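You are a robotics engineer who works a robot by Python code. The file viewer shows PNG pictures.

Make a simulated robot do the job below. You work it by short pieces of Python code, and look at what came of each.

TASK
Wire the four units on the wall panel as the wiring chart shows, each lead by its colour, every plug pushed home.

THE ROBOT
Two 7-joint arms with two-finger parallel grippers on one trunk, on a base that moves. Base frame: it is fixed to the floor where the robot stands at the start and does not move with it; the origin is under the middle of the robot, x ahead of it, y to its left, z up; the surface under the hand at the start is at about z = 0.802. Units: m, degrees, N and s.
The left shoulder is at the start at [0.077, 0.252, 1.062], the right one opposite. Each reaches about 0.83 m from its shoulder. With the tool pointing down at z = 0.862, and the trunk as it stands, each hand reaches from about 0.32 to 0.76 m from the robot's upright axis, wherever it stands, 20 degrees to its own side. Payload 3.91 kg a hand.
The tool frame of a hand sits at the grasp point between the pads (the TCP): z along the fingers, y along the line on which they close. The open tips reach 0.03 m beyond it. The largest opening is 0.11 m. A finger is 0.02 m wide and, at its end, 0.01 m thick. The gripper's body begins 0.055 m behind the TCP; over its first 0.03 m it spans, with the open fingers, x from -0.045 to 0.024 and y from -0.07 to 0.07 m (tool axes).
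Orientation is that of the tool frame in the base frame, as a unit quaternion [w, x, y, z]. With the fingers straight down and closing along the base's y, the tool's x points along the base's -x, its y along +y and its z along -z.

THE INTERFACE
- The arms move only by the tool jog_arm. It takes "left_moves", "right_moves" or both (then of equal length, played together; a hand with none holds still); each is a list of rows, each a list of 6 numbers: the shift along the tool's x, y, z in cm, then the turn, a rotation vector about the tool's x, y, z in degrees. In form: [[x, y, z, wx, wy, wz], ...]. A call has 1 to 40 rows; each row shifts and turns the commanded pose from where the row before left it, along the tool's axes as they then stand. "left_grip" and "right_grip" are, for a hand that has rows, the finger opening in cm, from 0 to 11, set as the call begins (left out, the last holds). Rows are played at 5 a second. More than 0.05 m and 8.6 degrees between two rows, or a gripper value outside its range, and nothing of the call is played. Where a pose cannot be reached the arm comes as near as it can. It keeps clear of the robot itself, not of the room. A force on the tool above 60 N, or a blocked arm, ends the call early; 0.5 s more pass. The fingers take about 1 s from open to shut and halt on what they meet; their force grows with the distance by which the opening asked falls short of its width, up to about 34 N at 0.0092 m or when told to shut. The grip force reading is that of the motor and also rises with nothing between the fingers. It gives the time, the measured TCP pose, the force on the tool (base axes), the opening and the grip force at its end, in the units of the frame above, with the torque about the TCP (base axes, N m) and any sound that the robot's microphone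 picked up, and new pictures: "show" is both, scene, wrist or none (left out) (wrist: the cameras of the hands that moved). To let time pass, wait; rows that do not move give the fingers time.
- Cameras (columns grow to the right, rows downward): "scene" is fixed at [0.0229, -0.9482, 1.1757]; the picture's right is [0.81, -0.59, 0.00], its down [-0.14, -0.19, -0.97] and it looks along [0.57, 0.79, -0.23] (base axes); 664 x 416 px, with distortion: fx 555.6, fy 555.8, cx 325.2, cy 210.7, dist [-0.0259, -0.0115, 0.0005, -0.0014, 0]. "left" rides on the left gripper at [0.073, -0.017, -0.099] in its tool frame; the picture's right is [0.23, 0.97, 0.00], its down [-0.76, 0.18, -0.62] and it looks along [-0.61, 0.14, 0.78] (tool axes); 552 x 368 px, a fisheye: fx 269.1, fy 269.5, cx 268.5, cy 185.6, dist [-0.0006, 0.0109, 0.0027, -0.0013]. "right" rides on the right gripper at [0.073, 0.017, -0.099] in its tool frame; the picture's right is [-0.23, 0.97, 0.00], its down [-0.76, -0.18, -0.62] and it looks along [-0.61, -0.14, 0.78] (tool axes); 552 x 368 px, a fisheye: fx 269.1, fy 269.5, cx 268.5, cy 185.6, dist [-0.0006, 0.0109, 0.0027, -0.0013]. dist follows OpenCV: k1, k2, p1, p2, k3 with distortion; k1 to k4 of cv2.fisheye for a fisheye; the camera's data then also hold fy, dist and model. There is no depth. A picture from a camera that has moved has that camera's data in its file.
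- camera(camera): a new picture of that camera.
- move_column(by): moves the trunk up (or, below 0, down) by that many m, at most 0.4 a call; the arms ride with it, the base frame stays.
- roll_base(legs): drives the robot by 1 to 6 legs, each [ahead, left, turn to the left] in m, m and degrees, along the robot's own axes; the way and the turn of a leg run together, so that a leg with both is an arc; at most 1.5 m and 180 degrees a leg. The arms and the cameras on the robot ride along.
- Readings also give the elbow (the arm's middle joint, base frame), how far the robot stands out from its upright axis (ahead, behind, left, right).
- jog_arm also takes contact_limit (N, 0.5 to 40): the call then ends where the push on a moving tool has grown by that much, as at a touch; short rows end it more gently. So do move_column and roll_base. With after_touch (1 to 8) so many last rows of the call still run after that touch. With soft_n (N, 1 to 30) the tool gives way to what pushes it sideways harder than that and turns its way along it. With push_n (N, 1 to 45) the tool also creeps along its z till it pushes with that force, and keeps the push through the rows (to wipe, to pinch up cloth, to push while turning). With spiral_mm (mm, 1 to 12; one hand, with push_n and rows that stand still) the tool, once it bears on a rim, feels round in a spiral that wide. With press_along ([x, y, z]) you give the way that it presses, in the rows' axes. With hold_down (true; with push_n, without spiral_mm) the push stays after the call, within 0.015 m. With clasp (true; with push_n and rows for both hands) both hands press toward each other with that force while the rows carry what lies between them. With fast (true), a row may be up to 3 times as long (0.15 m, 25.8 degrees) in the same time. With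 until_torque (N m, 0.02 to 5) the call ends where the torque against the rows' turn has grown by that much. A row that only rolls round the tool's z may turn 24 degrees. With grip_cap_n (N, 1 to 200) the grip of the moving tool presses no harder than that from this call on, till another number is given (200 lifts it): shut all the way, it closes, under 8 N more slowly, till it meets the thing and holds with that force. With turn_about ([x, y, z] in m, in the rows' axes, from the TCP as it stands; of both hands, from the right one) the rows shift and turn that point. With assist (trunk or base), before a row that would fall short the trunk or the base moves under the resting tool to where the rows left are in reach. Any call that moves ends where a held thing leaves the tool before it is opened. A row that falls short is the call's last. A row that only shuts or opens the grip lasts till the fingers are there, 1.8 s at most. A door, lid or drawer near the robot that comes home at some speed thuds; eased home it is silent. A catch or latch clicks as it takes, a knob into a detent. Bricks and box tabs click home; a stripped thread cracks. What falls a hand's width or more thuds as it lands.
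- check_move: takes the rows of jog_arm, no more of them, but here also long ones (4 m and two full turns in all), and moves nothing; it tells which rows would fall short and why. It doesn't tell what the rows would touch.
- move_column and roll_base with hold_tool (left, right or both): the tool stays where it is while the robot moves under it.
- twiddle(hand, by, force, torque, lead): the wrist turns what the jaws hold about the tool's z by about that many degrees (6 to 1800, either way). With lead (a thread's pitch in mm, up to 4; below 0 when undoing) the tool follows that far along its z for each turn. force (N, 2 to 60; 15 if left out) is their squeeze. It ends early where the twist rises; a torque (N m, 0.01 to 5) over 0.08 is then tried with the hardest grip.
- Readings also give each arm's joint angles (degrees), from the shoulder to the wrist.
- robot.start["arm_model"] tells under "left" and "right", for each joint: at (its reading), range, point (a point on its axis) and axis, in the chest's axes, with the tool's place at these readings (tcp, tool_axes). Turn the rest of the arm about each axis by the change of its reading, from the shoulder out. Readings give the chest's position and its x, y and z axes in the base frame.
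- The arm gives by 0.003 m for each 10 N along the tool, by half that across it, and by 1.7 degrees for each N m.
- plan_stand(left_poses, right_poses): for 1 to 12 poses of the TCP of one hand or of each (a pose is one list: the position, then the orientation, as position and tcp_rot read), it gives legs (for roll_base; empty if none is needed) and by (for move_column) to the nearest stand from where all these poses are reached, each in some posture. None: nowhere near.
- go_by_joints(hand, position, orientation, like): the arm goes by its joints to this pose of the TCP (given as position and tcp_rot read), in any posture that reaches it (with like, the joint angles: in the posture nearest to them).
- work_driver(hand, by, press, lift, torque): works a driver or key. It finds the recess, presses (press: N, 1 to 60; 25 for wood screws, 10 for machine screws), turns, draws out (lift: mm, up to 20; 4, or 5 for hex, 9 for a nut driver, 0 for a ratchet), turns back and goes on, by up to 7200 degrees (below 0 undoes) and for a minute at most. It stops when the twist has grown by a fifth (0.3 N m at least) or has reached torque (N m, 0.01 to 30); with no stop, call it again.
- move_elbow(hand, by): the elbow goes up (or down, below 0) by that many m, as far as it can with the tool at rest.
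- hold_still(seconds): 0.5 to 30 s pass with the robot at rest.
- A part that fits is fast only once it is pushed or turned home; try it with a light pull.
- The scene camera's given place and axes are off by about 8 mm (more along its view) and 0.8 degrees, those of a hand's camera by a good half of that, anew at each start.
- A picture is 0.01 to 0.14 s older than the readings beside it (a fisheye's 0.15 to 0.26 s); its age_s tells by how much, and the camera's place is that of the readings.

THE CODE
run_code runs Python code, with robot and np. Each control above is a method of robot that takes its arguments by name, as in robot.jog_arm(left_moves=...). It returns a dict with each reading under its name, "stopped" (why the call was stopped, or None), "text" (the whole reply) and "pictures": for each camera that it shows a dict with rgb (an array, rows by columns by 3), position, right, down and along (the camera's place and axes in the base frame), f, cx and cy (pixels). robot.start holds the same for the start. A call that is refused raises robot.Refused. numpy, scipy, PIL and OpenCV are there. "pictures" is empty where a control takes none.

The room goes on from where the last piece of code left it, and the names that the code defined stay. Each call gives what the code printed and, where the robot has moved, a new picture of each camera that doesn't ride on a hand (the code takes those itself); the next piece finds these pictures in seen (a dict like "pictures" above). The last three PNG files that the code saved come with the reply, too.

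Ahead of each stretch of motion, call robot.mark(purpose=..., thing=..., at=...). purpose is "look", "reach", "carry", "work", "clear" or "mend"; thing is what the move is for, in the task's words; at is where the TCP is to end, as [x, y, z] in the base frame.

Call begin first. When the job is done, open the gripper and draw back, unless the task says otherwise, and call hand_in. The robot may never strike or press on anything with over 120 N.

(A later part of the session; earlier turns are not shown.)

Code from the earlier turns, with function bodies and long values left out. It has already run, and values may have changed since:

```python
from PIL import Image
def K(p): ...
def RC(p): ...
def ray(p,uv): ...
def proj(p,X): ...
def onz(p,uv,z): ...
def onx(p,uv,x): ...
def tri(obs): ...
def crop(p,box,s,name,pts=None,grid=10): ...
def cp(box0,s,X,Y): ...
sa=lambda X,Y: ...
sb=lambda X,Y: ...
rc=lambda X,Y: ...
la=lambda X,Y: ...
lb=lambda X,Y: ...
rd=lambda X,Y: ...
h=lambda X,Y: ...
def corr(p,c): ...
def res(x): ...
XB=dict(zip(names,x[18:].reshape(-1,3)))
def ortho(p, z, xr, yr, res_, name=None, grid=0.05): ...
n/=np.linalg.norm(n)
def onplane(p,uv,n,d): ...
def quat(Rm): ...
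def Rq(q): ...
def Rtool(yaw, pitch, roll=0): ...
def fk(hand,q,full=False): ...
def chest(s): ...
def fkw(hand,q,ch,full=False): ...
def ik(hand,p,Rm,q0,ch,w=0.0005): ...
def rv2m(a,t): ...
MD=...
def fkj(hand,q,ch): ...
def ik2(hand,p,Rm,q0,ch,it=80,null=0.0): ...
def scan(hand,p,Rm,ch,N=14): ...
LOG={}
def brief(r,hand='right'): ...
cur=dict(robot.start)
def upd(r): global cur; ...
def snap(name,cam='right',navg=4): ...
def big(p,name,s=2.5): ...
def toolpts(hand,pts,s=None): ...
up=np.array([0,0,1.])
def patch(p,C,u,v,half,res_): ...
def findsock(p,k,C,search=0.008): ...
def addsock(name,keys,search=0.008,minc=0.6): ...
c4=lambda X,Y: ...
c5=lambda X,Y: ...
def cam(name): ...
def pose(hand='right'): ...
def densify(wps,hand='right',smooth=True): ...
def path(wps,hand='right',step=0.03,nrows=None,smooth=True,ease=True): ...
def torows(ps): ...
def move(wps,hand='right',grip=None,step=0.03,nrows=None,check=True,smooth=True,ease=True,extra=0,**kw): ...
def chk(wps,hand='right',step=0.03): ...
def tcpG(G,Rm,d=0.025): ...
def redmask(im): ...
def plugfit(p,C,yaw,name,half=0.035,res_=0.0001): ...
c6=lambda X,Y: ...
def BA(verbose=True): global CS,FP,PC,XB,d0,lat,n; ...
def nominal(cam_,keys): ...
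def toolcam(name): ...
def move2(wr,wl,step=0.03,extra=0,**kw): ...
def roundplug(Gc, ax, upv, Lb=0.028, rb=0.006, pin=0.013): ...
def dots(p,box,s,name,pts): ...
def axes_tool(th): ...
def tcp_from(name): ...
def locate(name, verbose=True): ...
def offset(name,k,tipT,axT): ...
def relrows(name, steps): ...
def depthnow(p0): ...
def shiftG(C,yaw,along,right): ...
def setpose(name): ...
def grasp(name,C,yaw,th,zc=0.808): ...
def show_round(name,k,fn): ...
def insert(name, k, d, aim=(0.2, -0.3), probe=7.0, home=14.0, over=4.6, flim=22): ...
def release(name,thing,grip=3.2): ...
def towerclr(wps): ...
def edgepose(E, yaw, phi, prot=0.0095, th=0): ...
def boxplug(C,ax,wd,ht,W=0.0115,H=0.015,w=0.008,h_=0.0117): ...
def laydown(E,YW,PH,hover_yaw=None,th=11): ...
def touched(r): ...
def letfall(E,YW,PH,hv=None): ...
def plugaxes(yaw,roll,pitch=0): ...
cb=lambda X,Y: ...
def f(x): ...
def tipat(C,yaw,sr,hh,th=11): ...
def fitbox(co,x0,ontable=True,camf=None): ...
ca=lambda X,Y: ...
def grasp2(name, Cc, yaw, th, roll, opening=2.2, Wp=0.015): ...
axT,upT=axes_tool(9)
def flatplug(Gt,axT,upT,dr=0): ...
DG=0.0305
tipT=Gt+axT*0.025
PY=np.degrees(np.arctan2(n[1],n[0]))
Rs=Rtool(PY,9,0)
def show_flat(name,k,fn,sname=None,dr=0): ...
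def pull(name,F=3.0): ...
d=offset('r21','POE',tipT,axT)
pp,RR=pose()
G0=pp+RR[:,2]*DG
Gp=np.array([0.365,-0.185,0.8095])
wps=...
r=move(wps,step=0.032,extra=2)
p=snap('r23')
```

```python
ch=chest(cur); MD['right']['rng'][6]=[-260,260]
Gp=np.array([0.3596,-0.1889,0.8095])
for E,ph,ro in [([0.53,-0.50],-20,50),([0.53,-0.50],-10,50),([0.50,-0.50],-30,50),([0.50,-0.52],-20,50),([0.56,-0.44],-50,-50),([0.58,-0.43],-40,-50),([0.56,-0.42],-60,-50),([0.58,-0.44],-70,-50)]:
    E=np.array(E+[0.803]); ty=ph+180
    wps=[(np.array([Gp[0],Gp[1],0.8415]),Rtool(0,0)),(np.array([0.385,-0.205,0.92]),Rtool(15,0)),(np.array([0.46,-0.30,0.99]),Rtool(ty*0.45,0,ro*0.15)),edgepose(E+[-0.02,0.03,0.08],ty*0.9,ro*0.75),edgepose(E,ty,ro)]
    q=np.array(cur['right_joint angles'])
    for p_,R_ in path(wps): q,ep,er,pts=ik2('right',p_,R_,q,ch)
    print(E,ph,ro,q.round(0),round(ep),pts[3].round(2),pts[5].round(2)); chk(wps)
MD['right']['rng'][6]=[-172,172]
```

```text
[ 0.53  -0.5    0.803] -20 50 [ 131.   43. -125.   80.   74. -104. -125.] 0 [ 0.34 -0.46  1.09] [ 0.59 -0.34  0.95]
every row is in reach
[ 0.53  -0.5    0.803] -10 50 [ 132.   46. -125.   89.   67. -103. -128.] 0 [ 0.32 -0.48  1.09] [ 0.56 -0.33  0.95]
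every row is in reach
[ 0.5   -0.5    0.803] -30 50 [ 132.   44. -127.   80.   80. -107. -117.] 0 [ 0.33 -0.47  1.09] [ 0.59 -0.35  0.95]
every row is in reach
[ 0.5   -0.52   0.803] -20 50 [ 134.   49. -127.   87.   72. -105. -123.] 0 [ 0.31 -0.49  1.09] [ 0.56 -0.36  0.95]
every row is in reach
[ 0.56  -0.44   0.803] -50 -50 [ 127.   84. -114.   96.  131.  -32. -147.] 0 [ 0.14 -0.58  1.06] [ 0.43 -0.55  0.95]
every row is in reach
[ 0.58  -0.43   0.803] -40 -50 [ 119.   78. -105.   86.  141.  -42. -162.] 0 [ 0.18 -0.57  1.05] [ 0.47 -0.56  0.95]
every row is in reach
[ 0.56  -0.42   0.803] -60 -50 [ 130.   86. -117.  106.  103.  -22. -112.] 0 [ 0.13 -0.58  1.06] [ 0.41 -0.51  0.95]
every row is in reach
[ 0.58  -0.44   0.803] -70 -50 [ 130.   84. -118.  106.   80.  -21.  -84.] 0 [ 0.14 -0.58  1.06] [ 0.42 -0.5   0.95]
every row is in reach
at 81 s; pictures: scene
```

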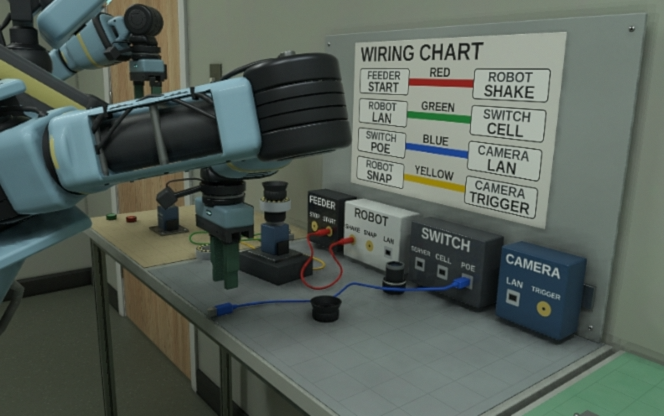

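```python
setpose('r23')
r=move([(np.array([Gp[0],Gp[1],0.8112+0.03]),Rtool(0.5,0))],step=0.016,grip=2.8)
r=upd(robot.jog_arm(right_moves=[[0]*6]*3,right_grip=0)); brief(r)
snap('r24')
if 0.009<r['right_gripper_width']<0.0125:
    E=np.array([0.575,-0.465,0.802]); TY=135; RO=-50
    wps=[(np.array([0.38,-0.20,0.92]),Rtool(12,0)),(np.array([0.46,-0.30,0.99]),Rtool(60,0,-6)),edgepose(E+[-0.025,0.035,0.075],120,-36),edgepose(E+[0,0,0.006],TY,RO)]
    chk(wps)
    robot.mark(purpose='carry',thing='second blue plug, laid over onto its flat side',at=list(edgepose(E,TY,RO)[0].round(3)))
    r=move(wps,step=0.028,extra=1)
    p=snap('r25'); big(p,'a.png'); snap('s25','scene')
    pp,RR=pose(); print('edge',pp+RR@[0,0.006,0.0392],'finger corner',pp+RR@[0,0.016,0.03],'body',pp+RR@[0,0.062,-0.055])
    Image.fromarray(np.hstack([np.array(crop(LOG[k],(225,85,325,215),6,'b.png')) for k in ['r24','r25']])).save('b.png')
```

```text
stopped None t 82.6 pos [0.3585, -0.1896, 0.8412] F [-0.1, 0.0, -0.5] T [0.0, 0.0, 0.0] w 0.028 gf 0.0 q [137.2, 48.5, -113.6, 137.3, 87.6, -74.4, 86.9] elbow [0.3151, -0.4869, 1.1147] chest [0.0608, -0.0008, 1.0742]
  > right joints allow a turn about the tool's z of: [80.0, -260.0]
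err mm [-1.1 -0.7 -0. ] deg [ 0.12 -0.11 -0.16]
stopped None t 83.8 pos [0.3586, -0.1895, 0.8412] F [0.3, 0.1, 0.6] T [-0.01, -0.05, -0.03] w 0.0106 gf 33.9 q [137.2, 48.5, -113.6, 137.3, 87.6, -74.4, 86.9] elbow [0.3151, -0.4869, 1.1147] chest [0.0608, -0.0007, 1.0742]
  > right joints allow a turn about the tool's z of: [80.0, -260.0]
every row is in reach
stopped None t 89.6 pos [0.5544, -0.4851, 0.8337] F [-0.1, 0.7, 1.0] T [0.03, 0.04, 0.01] w 0.0106 gf 34.1 q [114.4, 80.7, -100.5, 84.1, 140.5, -41.7, -161.0] elbow [0.1575, -0.5741, 1.05] chest [0.0596, -0.0006, 1.0789]
  > right joints allow a turn about the tool's z of: [340.0, -10.0]
err mm [-1.8 -1.3 -4.1] deg [ 0.12 -0.3  -0.14]
edge [ 0.5731 -0.4666  0.804 ] finger corner [ 0.5636 -0.4761  0.8022] body [ 0.4963 -0.5429  0.8211]
at 90 s; pictures: scene, a.png, b.png
```

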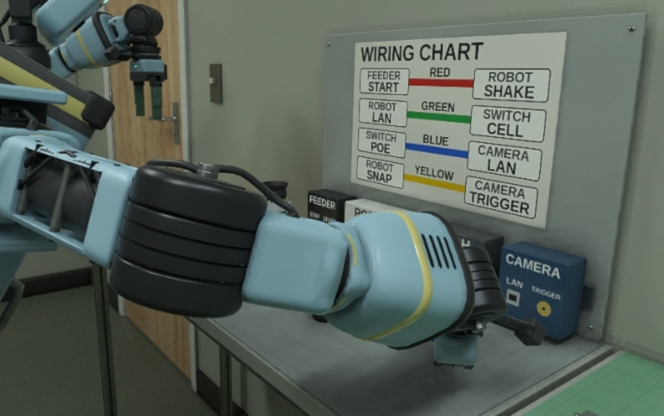

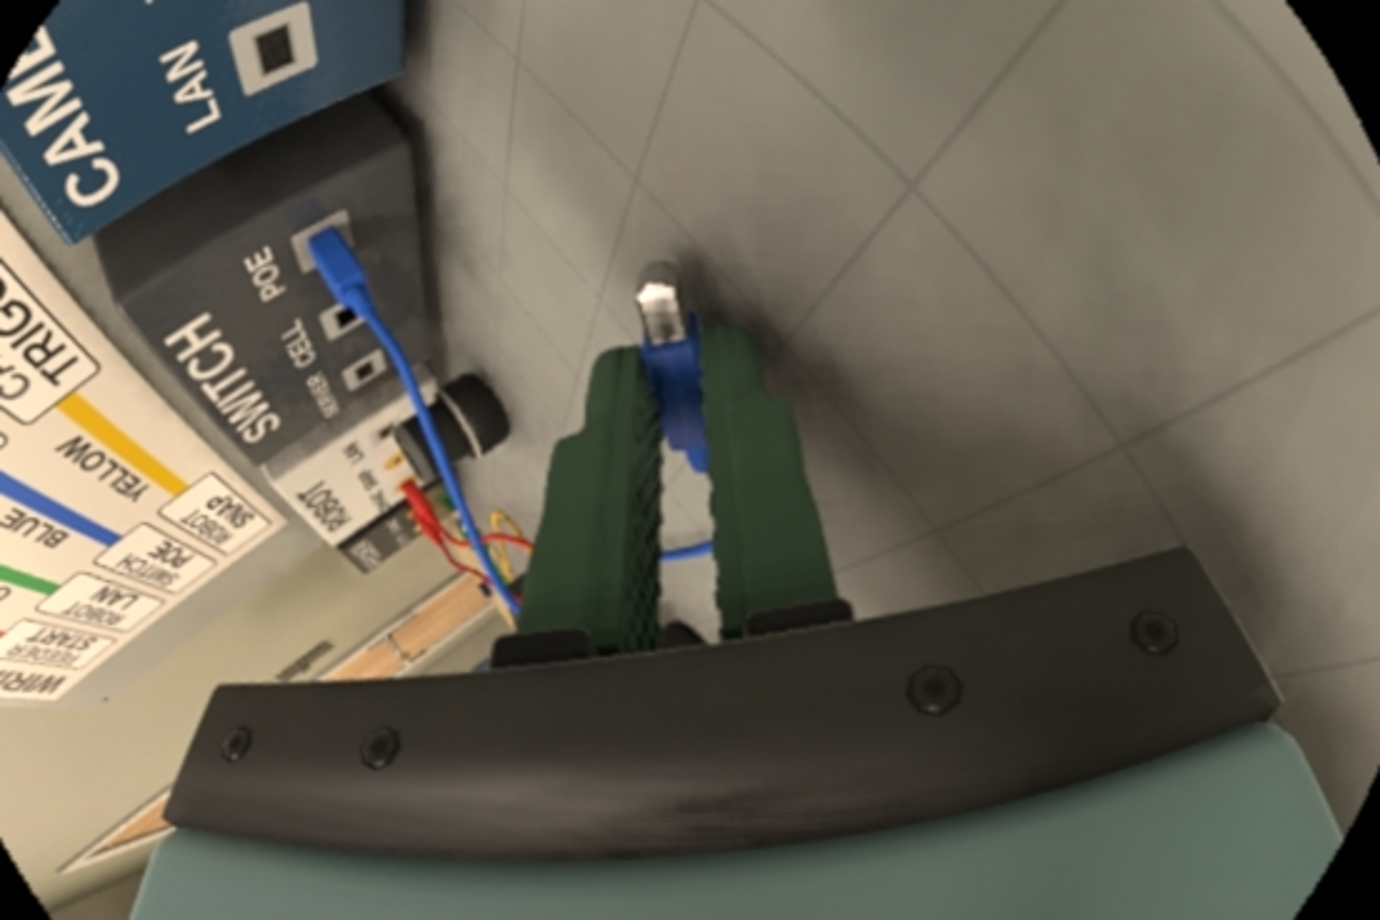

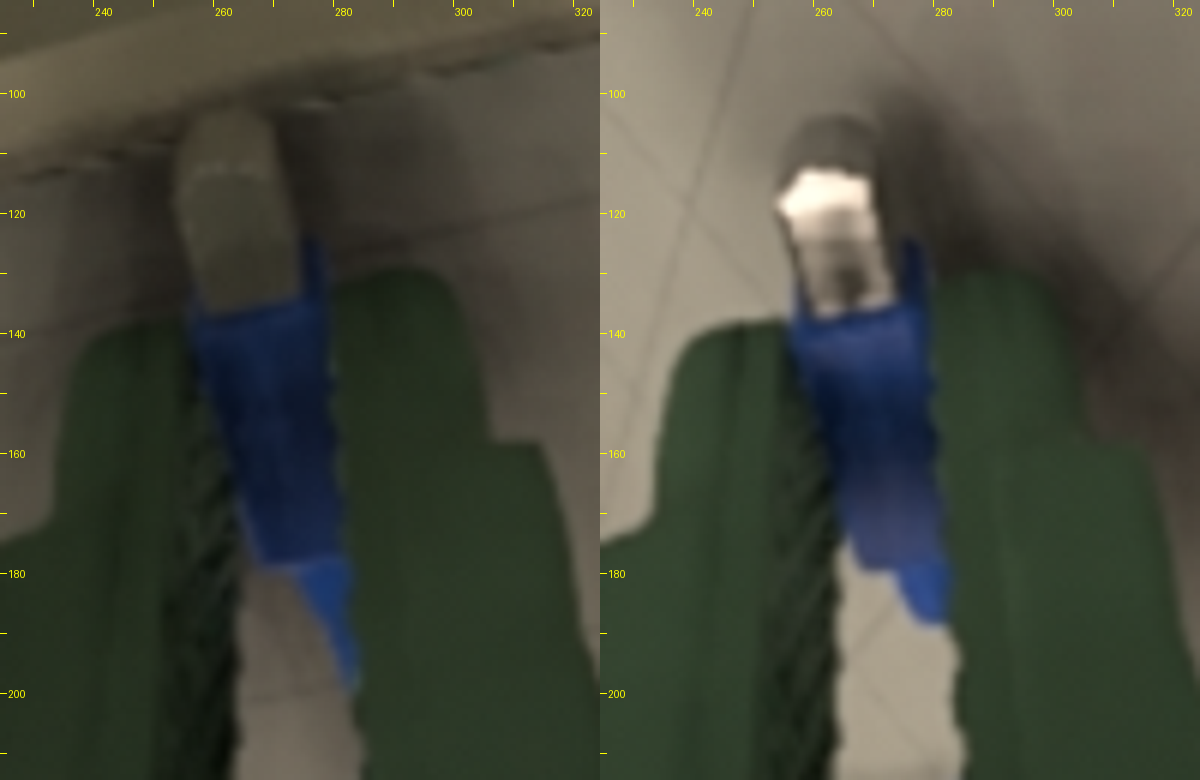

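```python
def layflat(TY,RO):
    sg=np.sign(RO); pp,RR=pose()
    dn=[float(v) for v in np.r_[RR.T@[0,0,-0.10],0,0,0]]
    r=upd(robot.jog_arm(right_moves=[dn]*8+[[-v*0.8 for v in dn]],contact_limit=2.5,after_touch=1)); brief(r)
    if not touched(r): print('no touch'); return None
    pp,RR=pose(); Ed=pp+RR@[0,-sg*0.006,0.0392]; fc=pp+RR@[0,-sg*0.016,0.03]; print('edge',Ed,'finger corner',fc)
    zt=fc[2]+0.0004      # table height in the present readings
    ld=-sg*np.array([-np.sin(np.radians(TY)),np.cos(np.radians(TY)),0])
    piv=np.array([Ed[0],Ed[1],zt])+ld*0.001
    Ut=np.array([0,sg*0.0087,0.03])
    ps=[(pp,RR),(pp+RR@[0,sg*0.0008,0],RR)]
    for s_,h_,ph in [(2.2,18.3,47),(5.5,17.0,42),(8.5,15.7,36),(11,14.2,30),(13,13.0,25),(14,13.5,22),(14,19,20)]:
        Rm=Rtool(TY,0,sg*ph); ps.append((piv+ld*s_/1000+up*h_/1000-Rm@Ut,Rm))
    r=upd(robot.jog_arm(right_moves=torows(ps),right_grip=1.55,contact_limit=12)); brief(r)
    return piv+ld*0.0075+up*0.006 if not r['stopped'] else None
Cf=layflat(TY,RO)
if Cf is not None:
    pp,RR=pose()
    wps=[(pp+[0,0,0.02],Rtool(TY-12,0,-10)),tcpG(Cf+[0,0,0.055],Rtool(45,3,0)),tcpG(Cf+[0,0,0.04],Rtool(-45,9,0))]
    robot.mark(purpose='reach',thing='second blue plug, now flat',at=list(tcpG(Cf,Rtool(-45,9))[0].round(3)))
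    r=move(wps,step=0.034,grip=3.2,extra=2)
    p=snap('r26'); big(p,'a.png'); snap('s26','scene'); plugfit(cam('r26'),Cf,-45,'b.png')
```

```text
stopped None t 91.4 pos [0.5548, -0.484, 0.835] F [0.0, 0.4, -0.1] T [0.01, 0.02, 0.02] w 0.0106 gf 33.9 q [114.1, 80.5, -100.4, 84.1, 140.4, -41.5, -160.9] elbow [0.1559, -0.5735, 1.0504] chest [0.0595, -0.0006, 1.0789]
  > right joints allow a turn about the tool's z of: [340.0, -10.0]
  > a touch in row 4; it went on from row 9
edge [ 0.5735 -0.4655  0.8053] finger corner [ 0.564  -0.475   0.8035]
stopped None t 93.6 pos [0.5499, -0.4896, 0.846] F [-0.2, 0.8, 0.2] T [-0.01, 0.01, 0.01] w 0.0158 gf 0.2 q [126.9, 73.1, -103.6, 84.2, 104.5, -65.2, -127.8] elbow [0.2018, -0.5617, 1.0675] chest [0.0595, -0.0005, 1.0789]
  > right joints allow a turn about the tool's z of: [300.0, -40.0]
stopped None t 99.4 pos [0.5664, -0.4681, 0.8768] F [0.1, -0.3, 0.7] T [-0.01, 0.01, 0.01] w 0.0318 gf 0.0 q [139.1, 62.1, -114.5, 86.4, 90.1, -77.8, 68.5] elbow [0.2501, -0.5345, 1.1076] chest [0.0589, 0.0, 1.0747]
  > right joints allow a turn about the tool's z of: [100.0, -240.0]
err mm [1.7 0.6 2.2] deg [-0.02 -0.06 -0.05]
at 99 s; pictures: scene, a.png, b.png
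```

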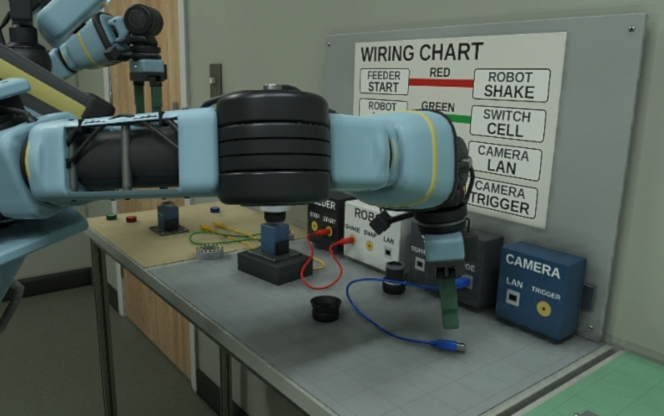

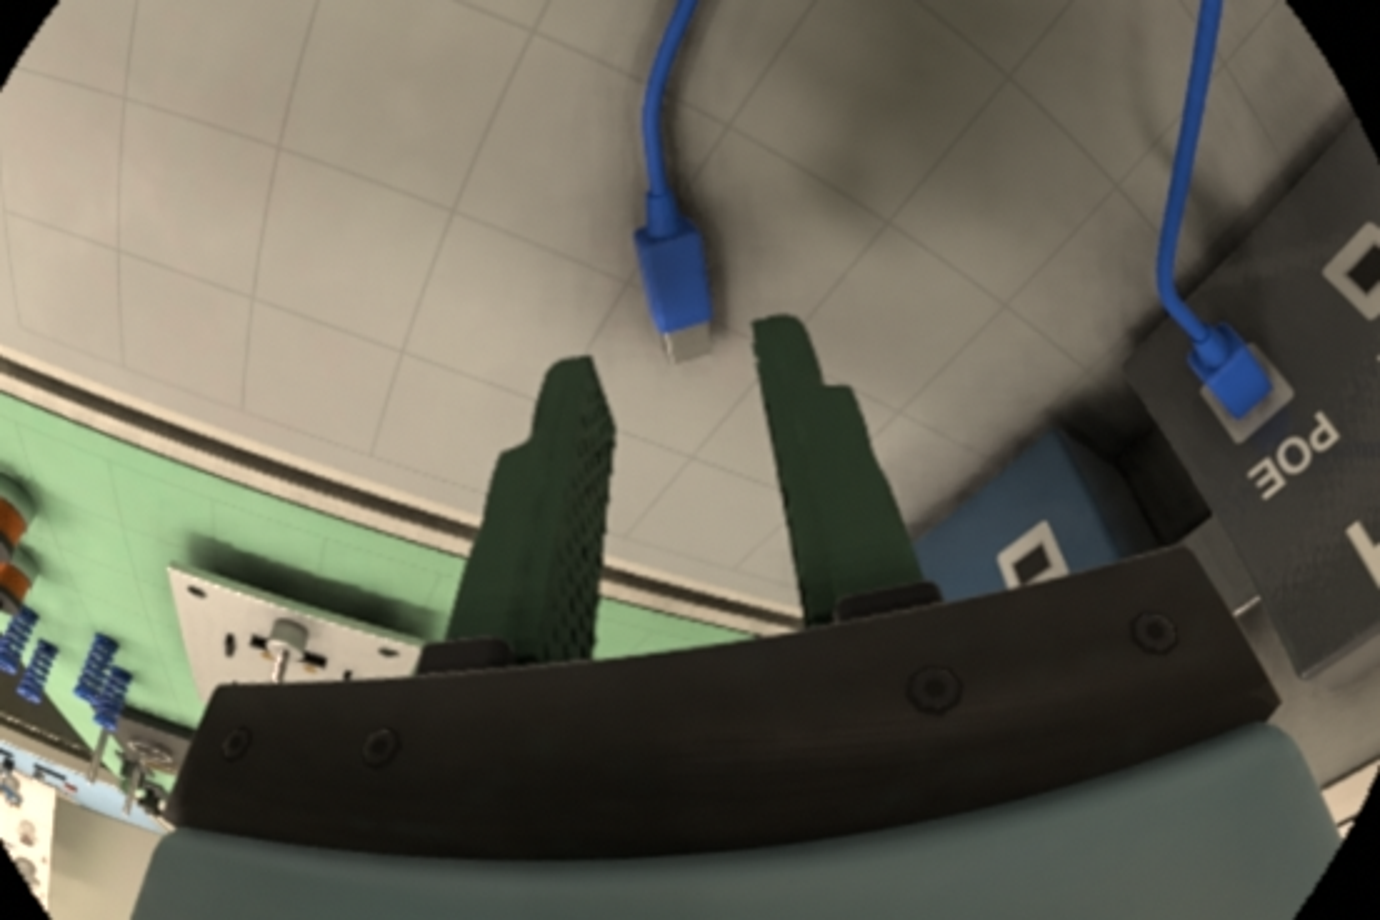

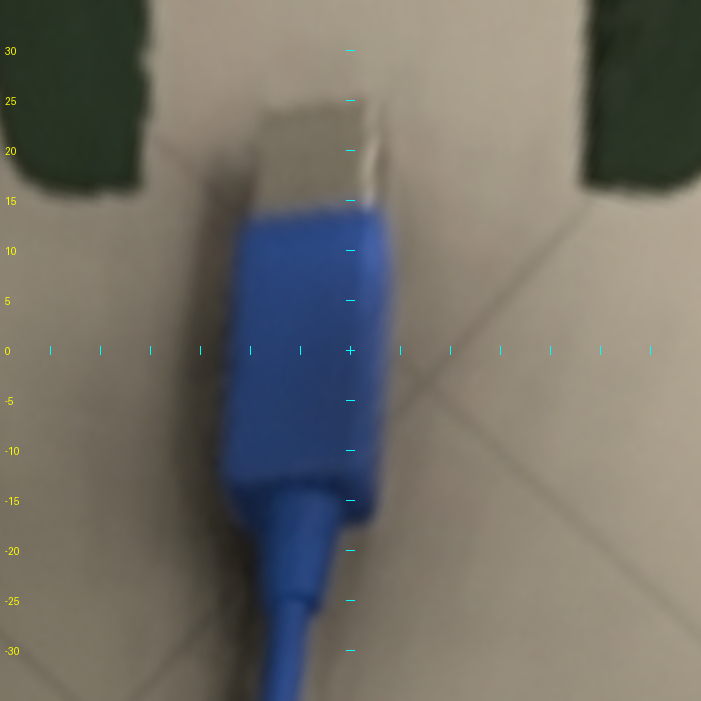

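```python
def zoomplug(name,C,fn,s=12):
    u,v=proj(cam(name),C)[0].astype(int); bx=(u-30,v-40,u+30,v+40)
    q=dict(LOG[name]); q['rgb']=(255*np.clip(q['rgb']/170.,0,1)**0.8).astype(np.uint8); crop(q,bx,s,fn)
    return lambda X,Y:cp(bx[:2],s,X,Y)
print(tcp_from('r26')[0],pose()[0])
ca=zoomplug('r26',Cf,'a.png')
```

```text
[ 0.5672 -0.4664  0.8748] [ 0.5664 -0.4681  0.8768]
at 99 s; pictures: a.png
```

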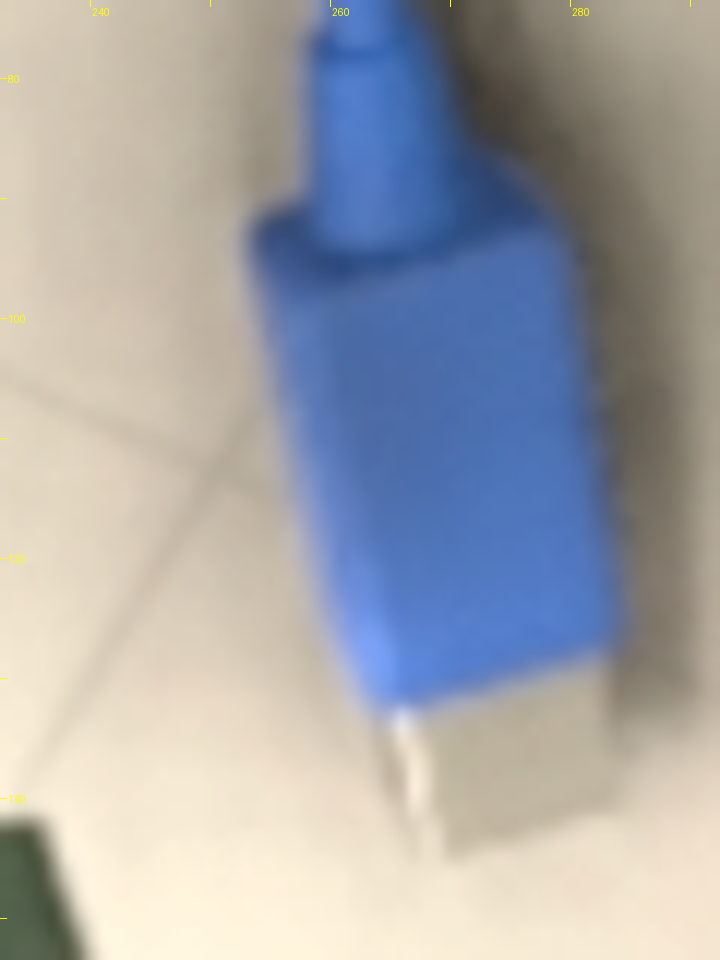

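```python
co=[('r26',(-1,1,1),ca(295,308)),('r26',(1,1,1),ca(380,725)),('r26',(-1,1,-1),ca(563,225)),('r26',(1,1,-1),ca(625,645)),('r26',(-1,-1,1),ca(243,228)),('r26',(-1,-1,-1),ca(510,150))]
xb=fitbox(co,[*Cf,-49,76,0])
if 60<xb[4]<95:
    DG=grasp2('r26',xb[:3],xb[3],10,xb[4]-90)
    snap('r27'); axT,upT=axes_tool(10); Gt=np.array([0,0,DG])
    tc=toolcam('r27'); dots(tc,(225,95,325,215),8,'a.png',proj(tc,flatplug(Gt,axT,upT)))
```

```text
fit [  0.5689  -0.4669   0.8094 -48.7538  75.9217   0.7262] res [-0.5  0.3 -0.1 -0.3  1.1  1.5  1.2  0.6 -0.6 -1.6 -1.2 -0.4 -0.4  0.7] sd [0.0002 0.0003 0.0005 0.6737 1.3807 0.778 ]
tips pass the plug centre by mm 0.6
stopped None t 103.1 pos [0.5685, -0.4617, 0.8377] F [0.1, 0.1, -0.8] T [0.01, -0.01, -0.02] w 0.0219 gf 0.0 q [134.2, 52.4, -117.6, 79.7, 87.1, -84.6, 73.9] elbow [0.2991, -0.4967, 1.0971] chest [0.0589, 0.0, 1.0747]
  > right joints allow a turn about the tool's z of: [90.0, -240.0]
  > a touch in row 7; it went on from row 8
plug centre in tool [ 0.8  3.8 28.5] expected d 29.4
stopped None t 104.5 pos [0.5685, -0.4617, 0.8377] F [0.6, -0.7, 0.5] T [0.02, -0.01, -0.02] w 0.0138 gf 33.9 q [134.2, 52.4, -117.6, 79.7, 87.1, -84.6, 73.9] elbow [0.2991, -0.4967, 1.0971] chest [0.059, 0.0, 1.0747]
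  > right joints allow a turn about the tool's z of: [90.0, -240.0]
at 105 s; pictures: scene, a.png
```

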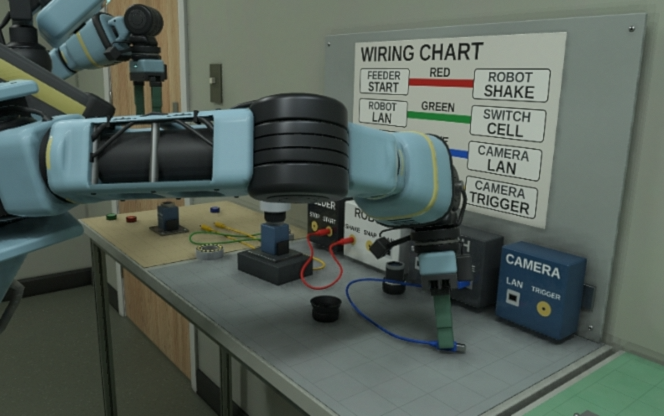

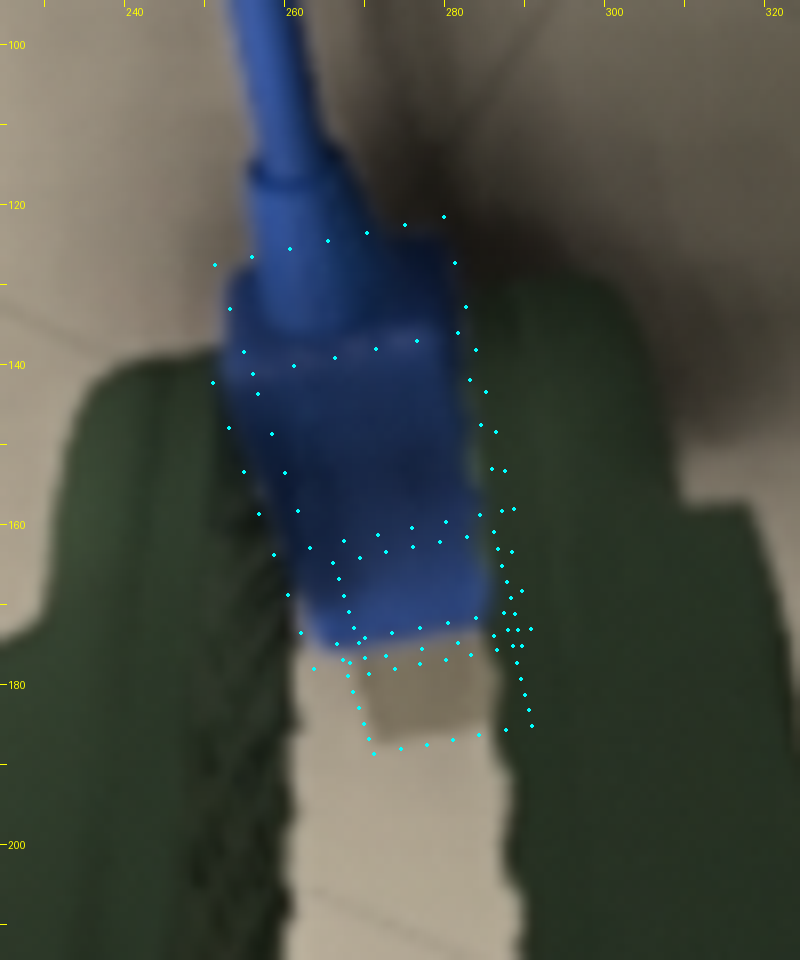

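```python
Gt=np.array([0,0,DG])+axT*0.0003; tipT=Gt+axT*0.025
Rs=Rtool(PY,10,0); pre=XB['CLAN']-n*0.031
wps=[tcpG([0.578,-0.468,0.845],Rtool(-42,10,-11),DG),tcpG([0.63,-0.474,0.86],Rtool(-12,10,-3),DG),tcpG(pre,Rs,DG)]
chk(wps)
robot.mark(purpose='carry',thing='blue lead, second plug to CAMERA LAN',at=list(wps[-1][0].round(3)))
r=move(wps,step=0.022,extra=2)
p=snap('r28'); big(p,'a.png'); snap('s28','scene')
addsock('r28',['SERVER','CELL','TRIG'],0.005); locate('r28'); offset('r28','CLAN',tipT,axT)
show_flat('r28','CLAN','b.png','s28')
```

```text
every row is in reach
stopped None t 107.6 pos [0.6707, -0.4737, 0.8798] F [0.3, 0.1, 0.4] T [0.01, 0.03, -0.03] w 0.0138 gf 34.0 q [129.5, 45.5, -105.6, 51.0, 100.3, -75.1, 2.0] elbow [0.3288, -0.4692, 1.0835] chest [0.06, 0.0012, 1.073]
  > right joints allow a turn about the tool's z of: [170.0, -170.0]
err mm [0.7 1.  0. ] deg [ 0.02 -0.1  -0.16]
r28 SERVER [528.5 140.9] 0.96 [-3.6  3. ]
r28 CELL [480.8 150. ] 0.96 [-2.4  2.8]
r28 TRIG [200.8 202.2] 0.96 [1.4 2.4]
r28 shift [0.6 1.7 1.3] [-0.05  0.01  0.09] res [[-0.0, 0.1], [-0.0, 0.0], [0.1, -0.0]]
tip rel. socket (depth, left, up) mm [-3.9  0.9 -0.7] axis (left, up) deg [-0.15  0.09] roll 0.16
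at 108 s; pictures: scene, a.png, b.png
```

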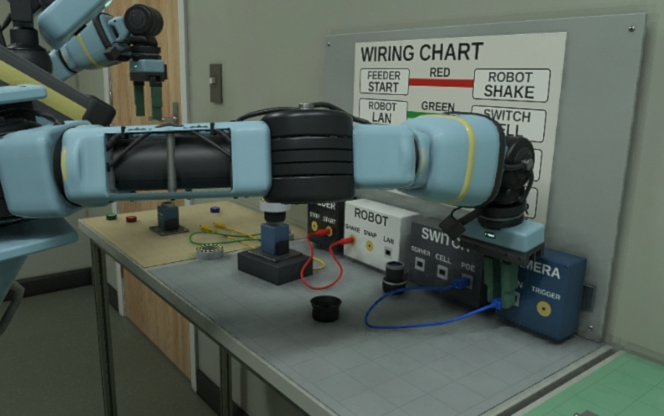

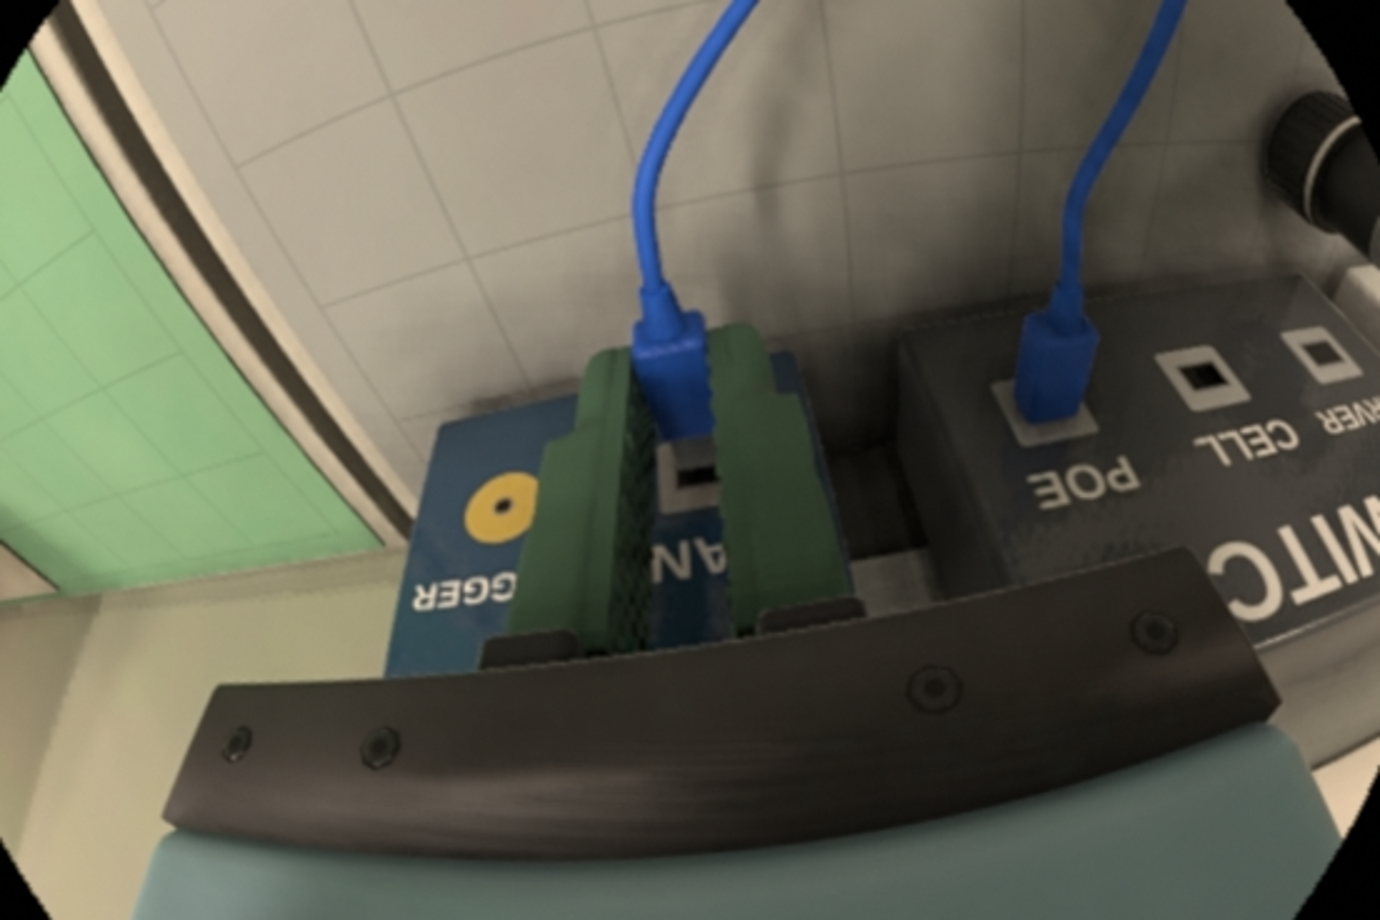

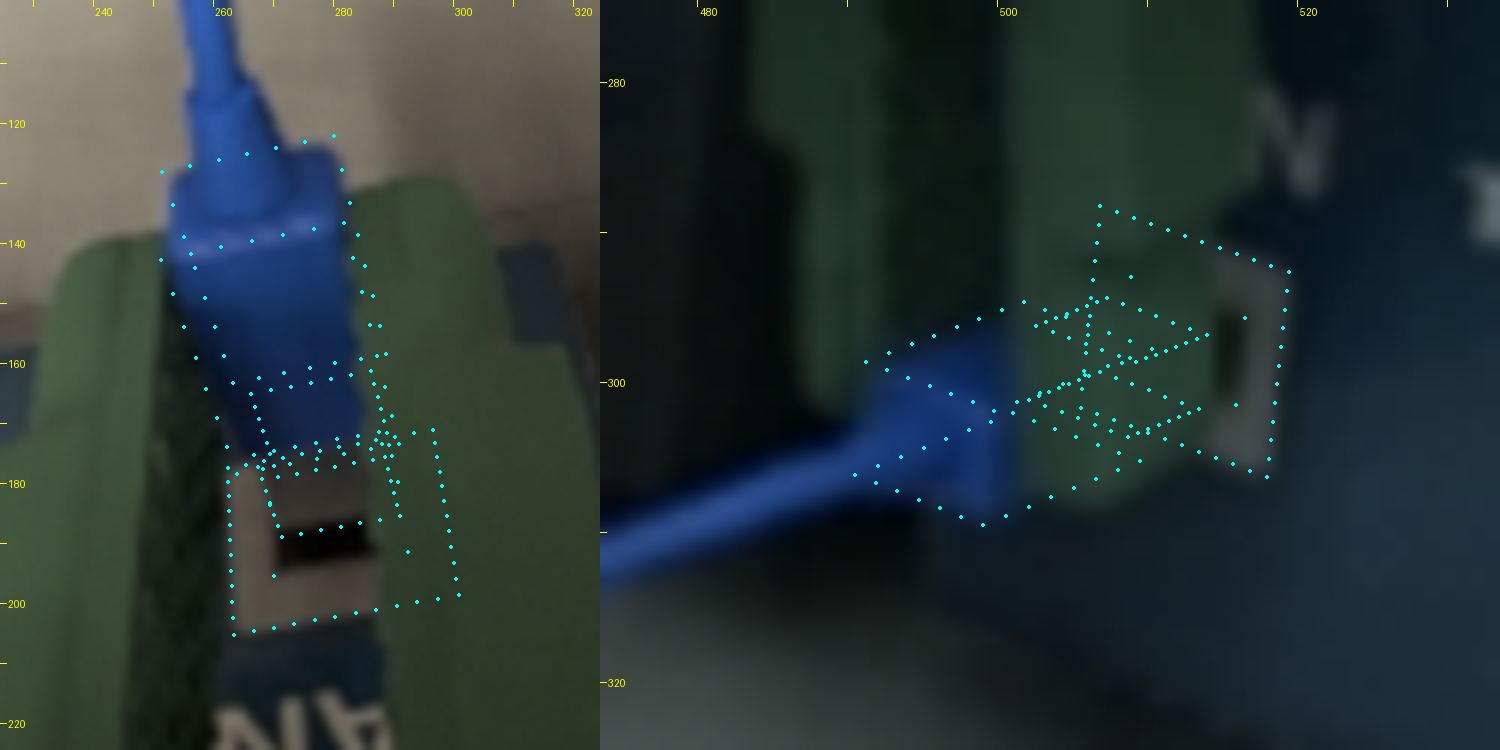

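```python
d=offset('r28','CLAN',tipT,axT)
r=insert('r28','CLAN',d,aim=(0.0,0.3),probe=5.5,home=12.5)
if r and 'heard' in r['text']: pull('r28',3.5)
p=snap('r29'); big(p,'a.png'); snap('s29','scene')
addsock('r29',['SERVER','CELL','TRIG'],0.005); locate('r29'); offset('r29','CLAN',tipT,axT)
```

```text
tip rel. socket (depth, left, up) mm [-3.9  0.9 -0.7] axis (left, up) deg [-0.15  0.09] roll 0.16
stopped None t 108.9 pos [0.679, -0.4752, 0.8808] F [-5.1, 1.0, 0.5] T [0.05, 0.1, 0.06] w 0.0138 gf 33.6 q [128.8, 43.1, -104.9, 46.2, 101.0, -76.1, -0.3] elbow [0.3385, -0.4573, 1.0869] chest [0.0587, -0.0007, 1.0717]
  > right joints allow a turn about the tool's z of: [170.0, -170.0]
[ 8.2 -1.9  1. ] expected 9.412028516858806
stopped None t 110.9 pos [0.6863, -0.4745, 0.8821] F [-12.4, 2.3, 1.0] T [0.08, 0.32, 0.05] w 0.0137 gf 33.8 q [127.6, 39.3, -104.1, 39.0, 101.7, -77.6, -3.8] elbow [0.3504, -0.4405, 1.0814] chest [0.0585, 0.0003, 1.0736]
  > right joints allow a turn about the tool's z of: [180.0, -160.0]
  > heard: snap
[15.5 -1.5  2.3] expected 16.412028516858808
stopped None t 112.2 pos [0.6859, -0.4744, 0.8817] F [0.5, 0.3, -0.1] T [-0.01, 0.03, -0.03] w 0.0137 gf 34.0 q [128.0, 41.0, -104.1, 42.3, 101.0, -76.4, -2.1] elbow [0.3471, -0.4487, 1.0818] chest [0.0603, 0.0005, 1.0722]
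  > right joints allow a turn about the tool's z of: [170.0, -170.0]
r29 SERVER [536. 124.] 0.86 [-3.4  0.8]
r29 CELL [488.1 131.3] 0.96 [-2.6  0.6]
r29 TRIG [192.2 184.5] 0.99 [0.8 0.6]
r29 shift [0.1 0.3 2.1] [-0.02 -0.02  0.02] res [[0.1, 0.1], [-0.2, -0.0], [0.0, 0.0]]
tip rel. socket (depth, left, up) mm [11.7 -0.2  0.6] axis (left, up) deg [-0.08 -0.07] roll 0.04
at 112 s; pictures: scene, a.png
```

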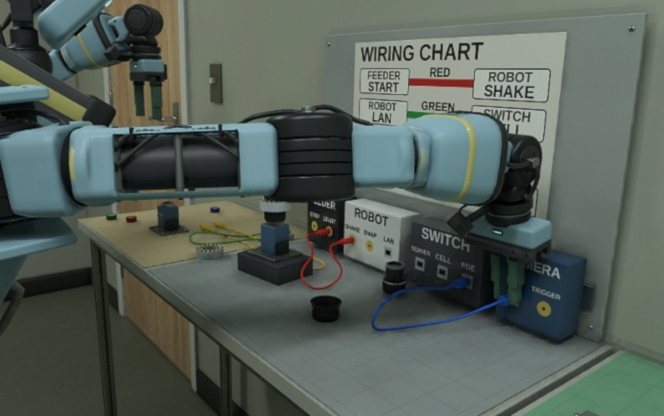

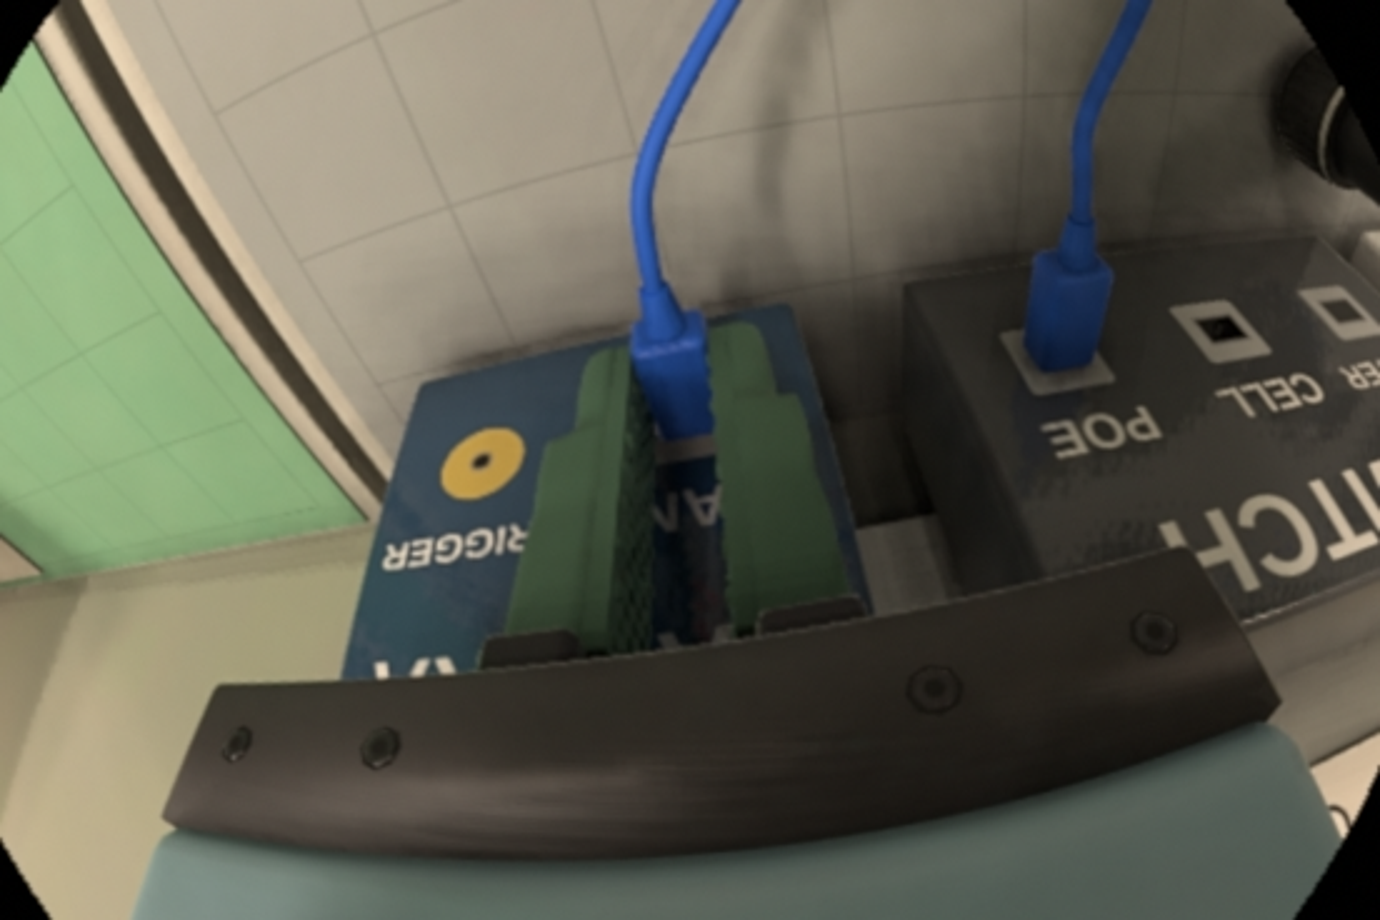

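```python
r=upd(robot.jog_arm(right_moves=relrows('r29',[(-1.0,0,0),(-0.5,0,0)])+[[0]*6]*3)); brief(r)
snap('r30'); addsock('r30',['CELL','TRIG'],0.005); locate('r30'); d=offset('r30','CLAN',tipT,axT)
def pull(name,F=3.0):
    f=-np.array(cur['right_ft_force'])@n; b=(f+F)/2.15
    r=upd(robot.jog_arm(right_moves=relrows(name,[(-b*0.55,0,0),(-b*0.3,0,0),(-b*0.15,0,0)])+[[0]*6]*3)); brief(r); return r
if d@n>0.011:
    release('r30','blue plug in CAMERA LAN',3.2)
    pp,RR=pose(); G0=pp+RR[:,2]*DG
    wr=[tcpG(G0+[-0.008,0,0.03],Rs,DG),(np.array([0.60,-0.43,0.97]),Rtool(0,12)),(np.array([0.50,-0.37,1.04]),Rtool(-10,15))]
    wl=[(np.array([0.575,0.195,0.93]),Rtool(-12,0))]
    chk(wr); chk(wl,'left')
    robot.mark(purpose='reach',thing='green lead, left plug',at=[0.67,0.156,0.8415])
    r=move2(wr,wl,step=0.022,extra=2)
    p=snap('l31','left'); big(p,'a.png'); snap('s31','scene'); big(snap('r31'),'b.png')
```

```text
stopped None t 113.3 pos [0.6858, -0.4744, 0.8816] F [4.2, 0.5, 0.2] T [-0.01, -0.08, -0.04] w 0.0137 gf 34.0 q [128.1, 41.3, -104.1, 43.0, 100.8, -76.1, -1.7] elbow [0.3436, -0.4489, 1.0805] chest [0.0607, 0.0005, 1.0722]
  > right joints allow a turn about the tool's z of: [170.0, -170.0]
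r30 CELL [488. 131.] 0.97 [-1.2  1.4]
r30 TRIG [192.3 184.6] 0.99 [0.2 1. ]
r30 shift [0.  0.7 0.2] [-0.03 -0.01  0.06] res [[-0.0, 0.1], [-0.0, -0.0]]
tip rel. socket (depth, left, up) mm [11.7 -0.1  0.7] axis (left, up) deg [-0.19  0.22] roll -0.01
stopped None t 113.9 pos [0.685, -0.4754, 0.8805] F [-0.2, -0.5, -0.1] T [0.01, 0.0, 0.02] w 0.032 gf 0.0 q [127.9, 41.2, -104.0, 42.6, 101.0, -76.3, -2.0] elbow [0.3459, -0.4523, 1.0808] chest [0.0603, 0.0005, 1.0722]
  > right joints allow a turn about the tool's z of: [170.0, -170.0]
every row is in reach
every row is in reach
stopped None t 117.4 pos [0.5021, -0.3673, 1.04] F [0.2, -0.5, -0.2] T [-0.01, 0.0, 0.02] w 0.032 gf 0.0 q [152.7, 65.8, -99.8, 108.6, 95.6, -94.3, 52.0] elbow [0.2203, -0.5436, 1.1438] chest [0.0583, 0.0002, 1.0764]
  > left joints allow a turn about the tool's z of: [210.0, -130.0]
  > right joints allow a turn about the tool's z of: [120.0, -220.0]
stopped None t 117.4 pos [0.574, 0.1953, 0.9295] F [0.0, 0.8, 0.2] T [-0.04, -0.02, -0.01] w 0.1098 gf 0.0 q [132.9, 34.9, -96.8, 87.3, 99.2, -89.8, 39.8] elbow [0.3628, 0.4193, 1.117] chest [0.0583, 0.0002, 1.0764]
  > left joints allow a turn about the tool's z of: [210.0, -130.0]
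  > right joints allow a turn about the tool's z of: [120.0, -220.0]
at 117 s; pictures: scene, a.png, b.png
```

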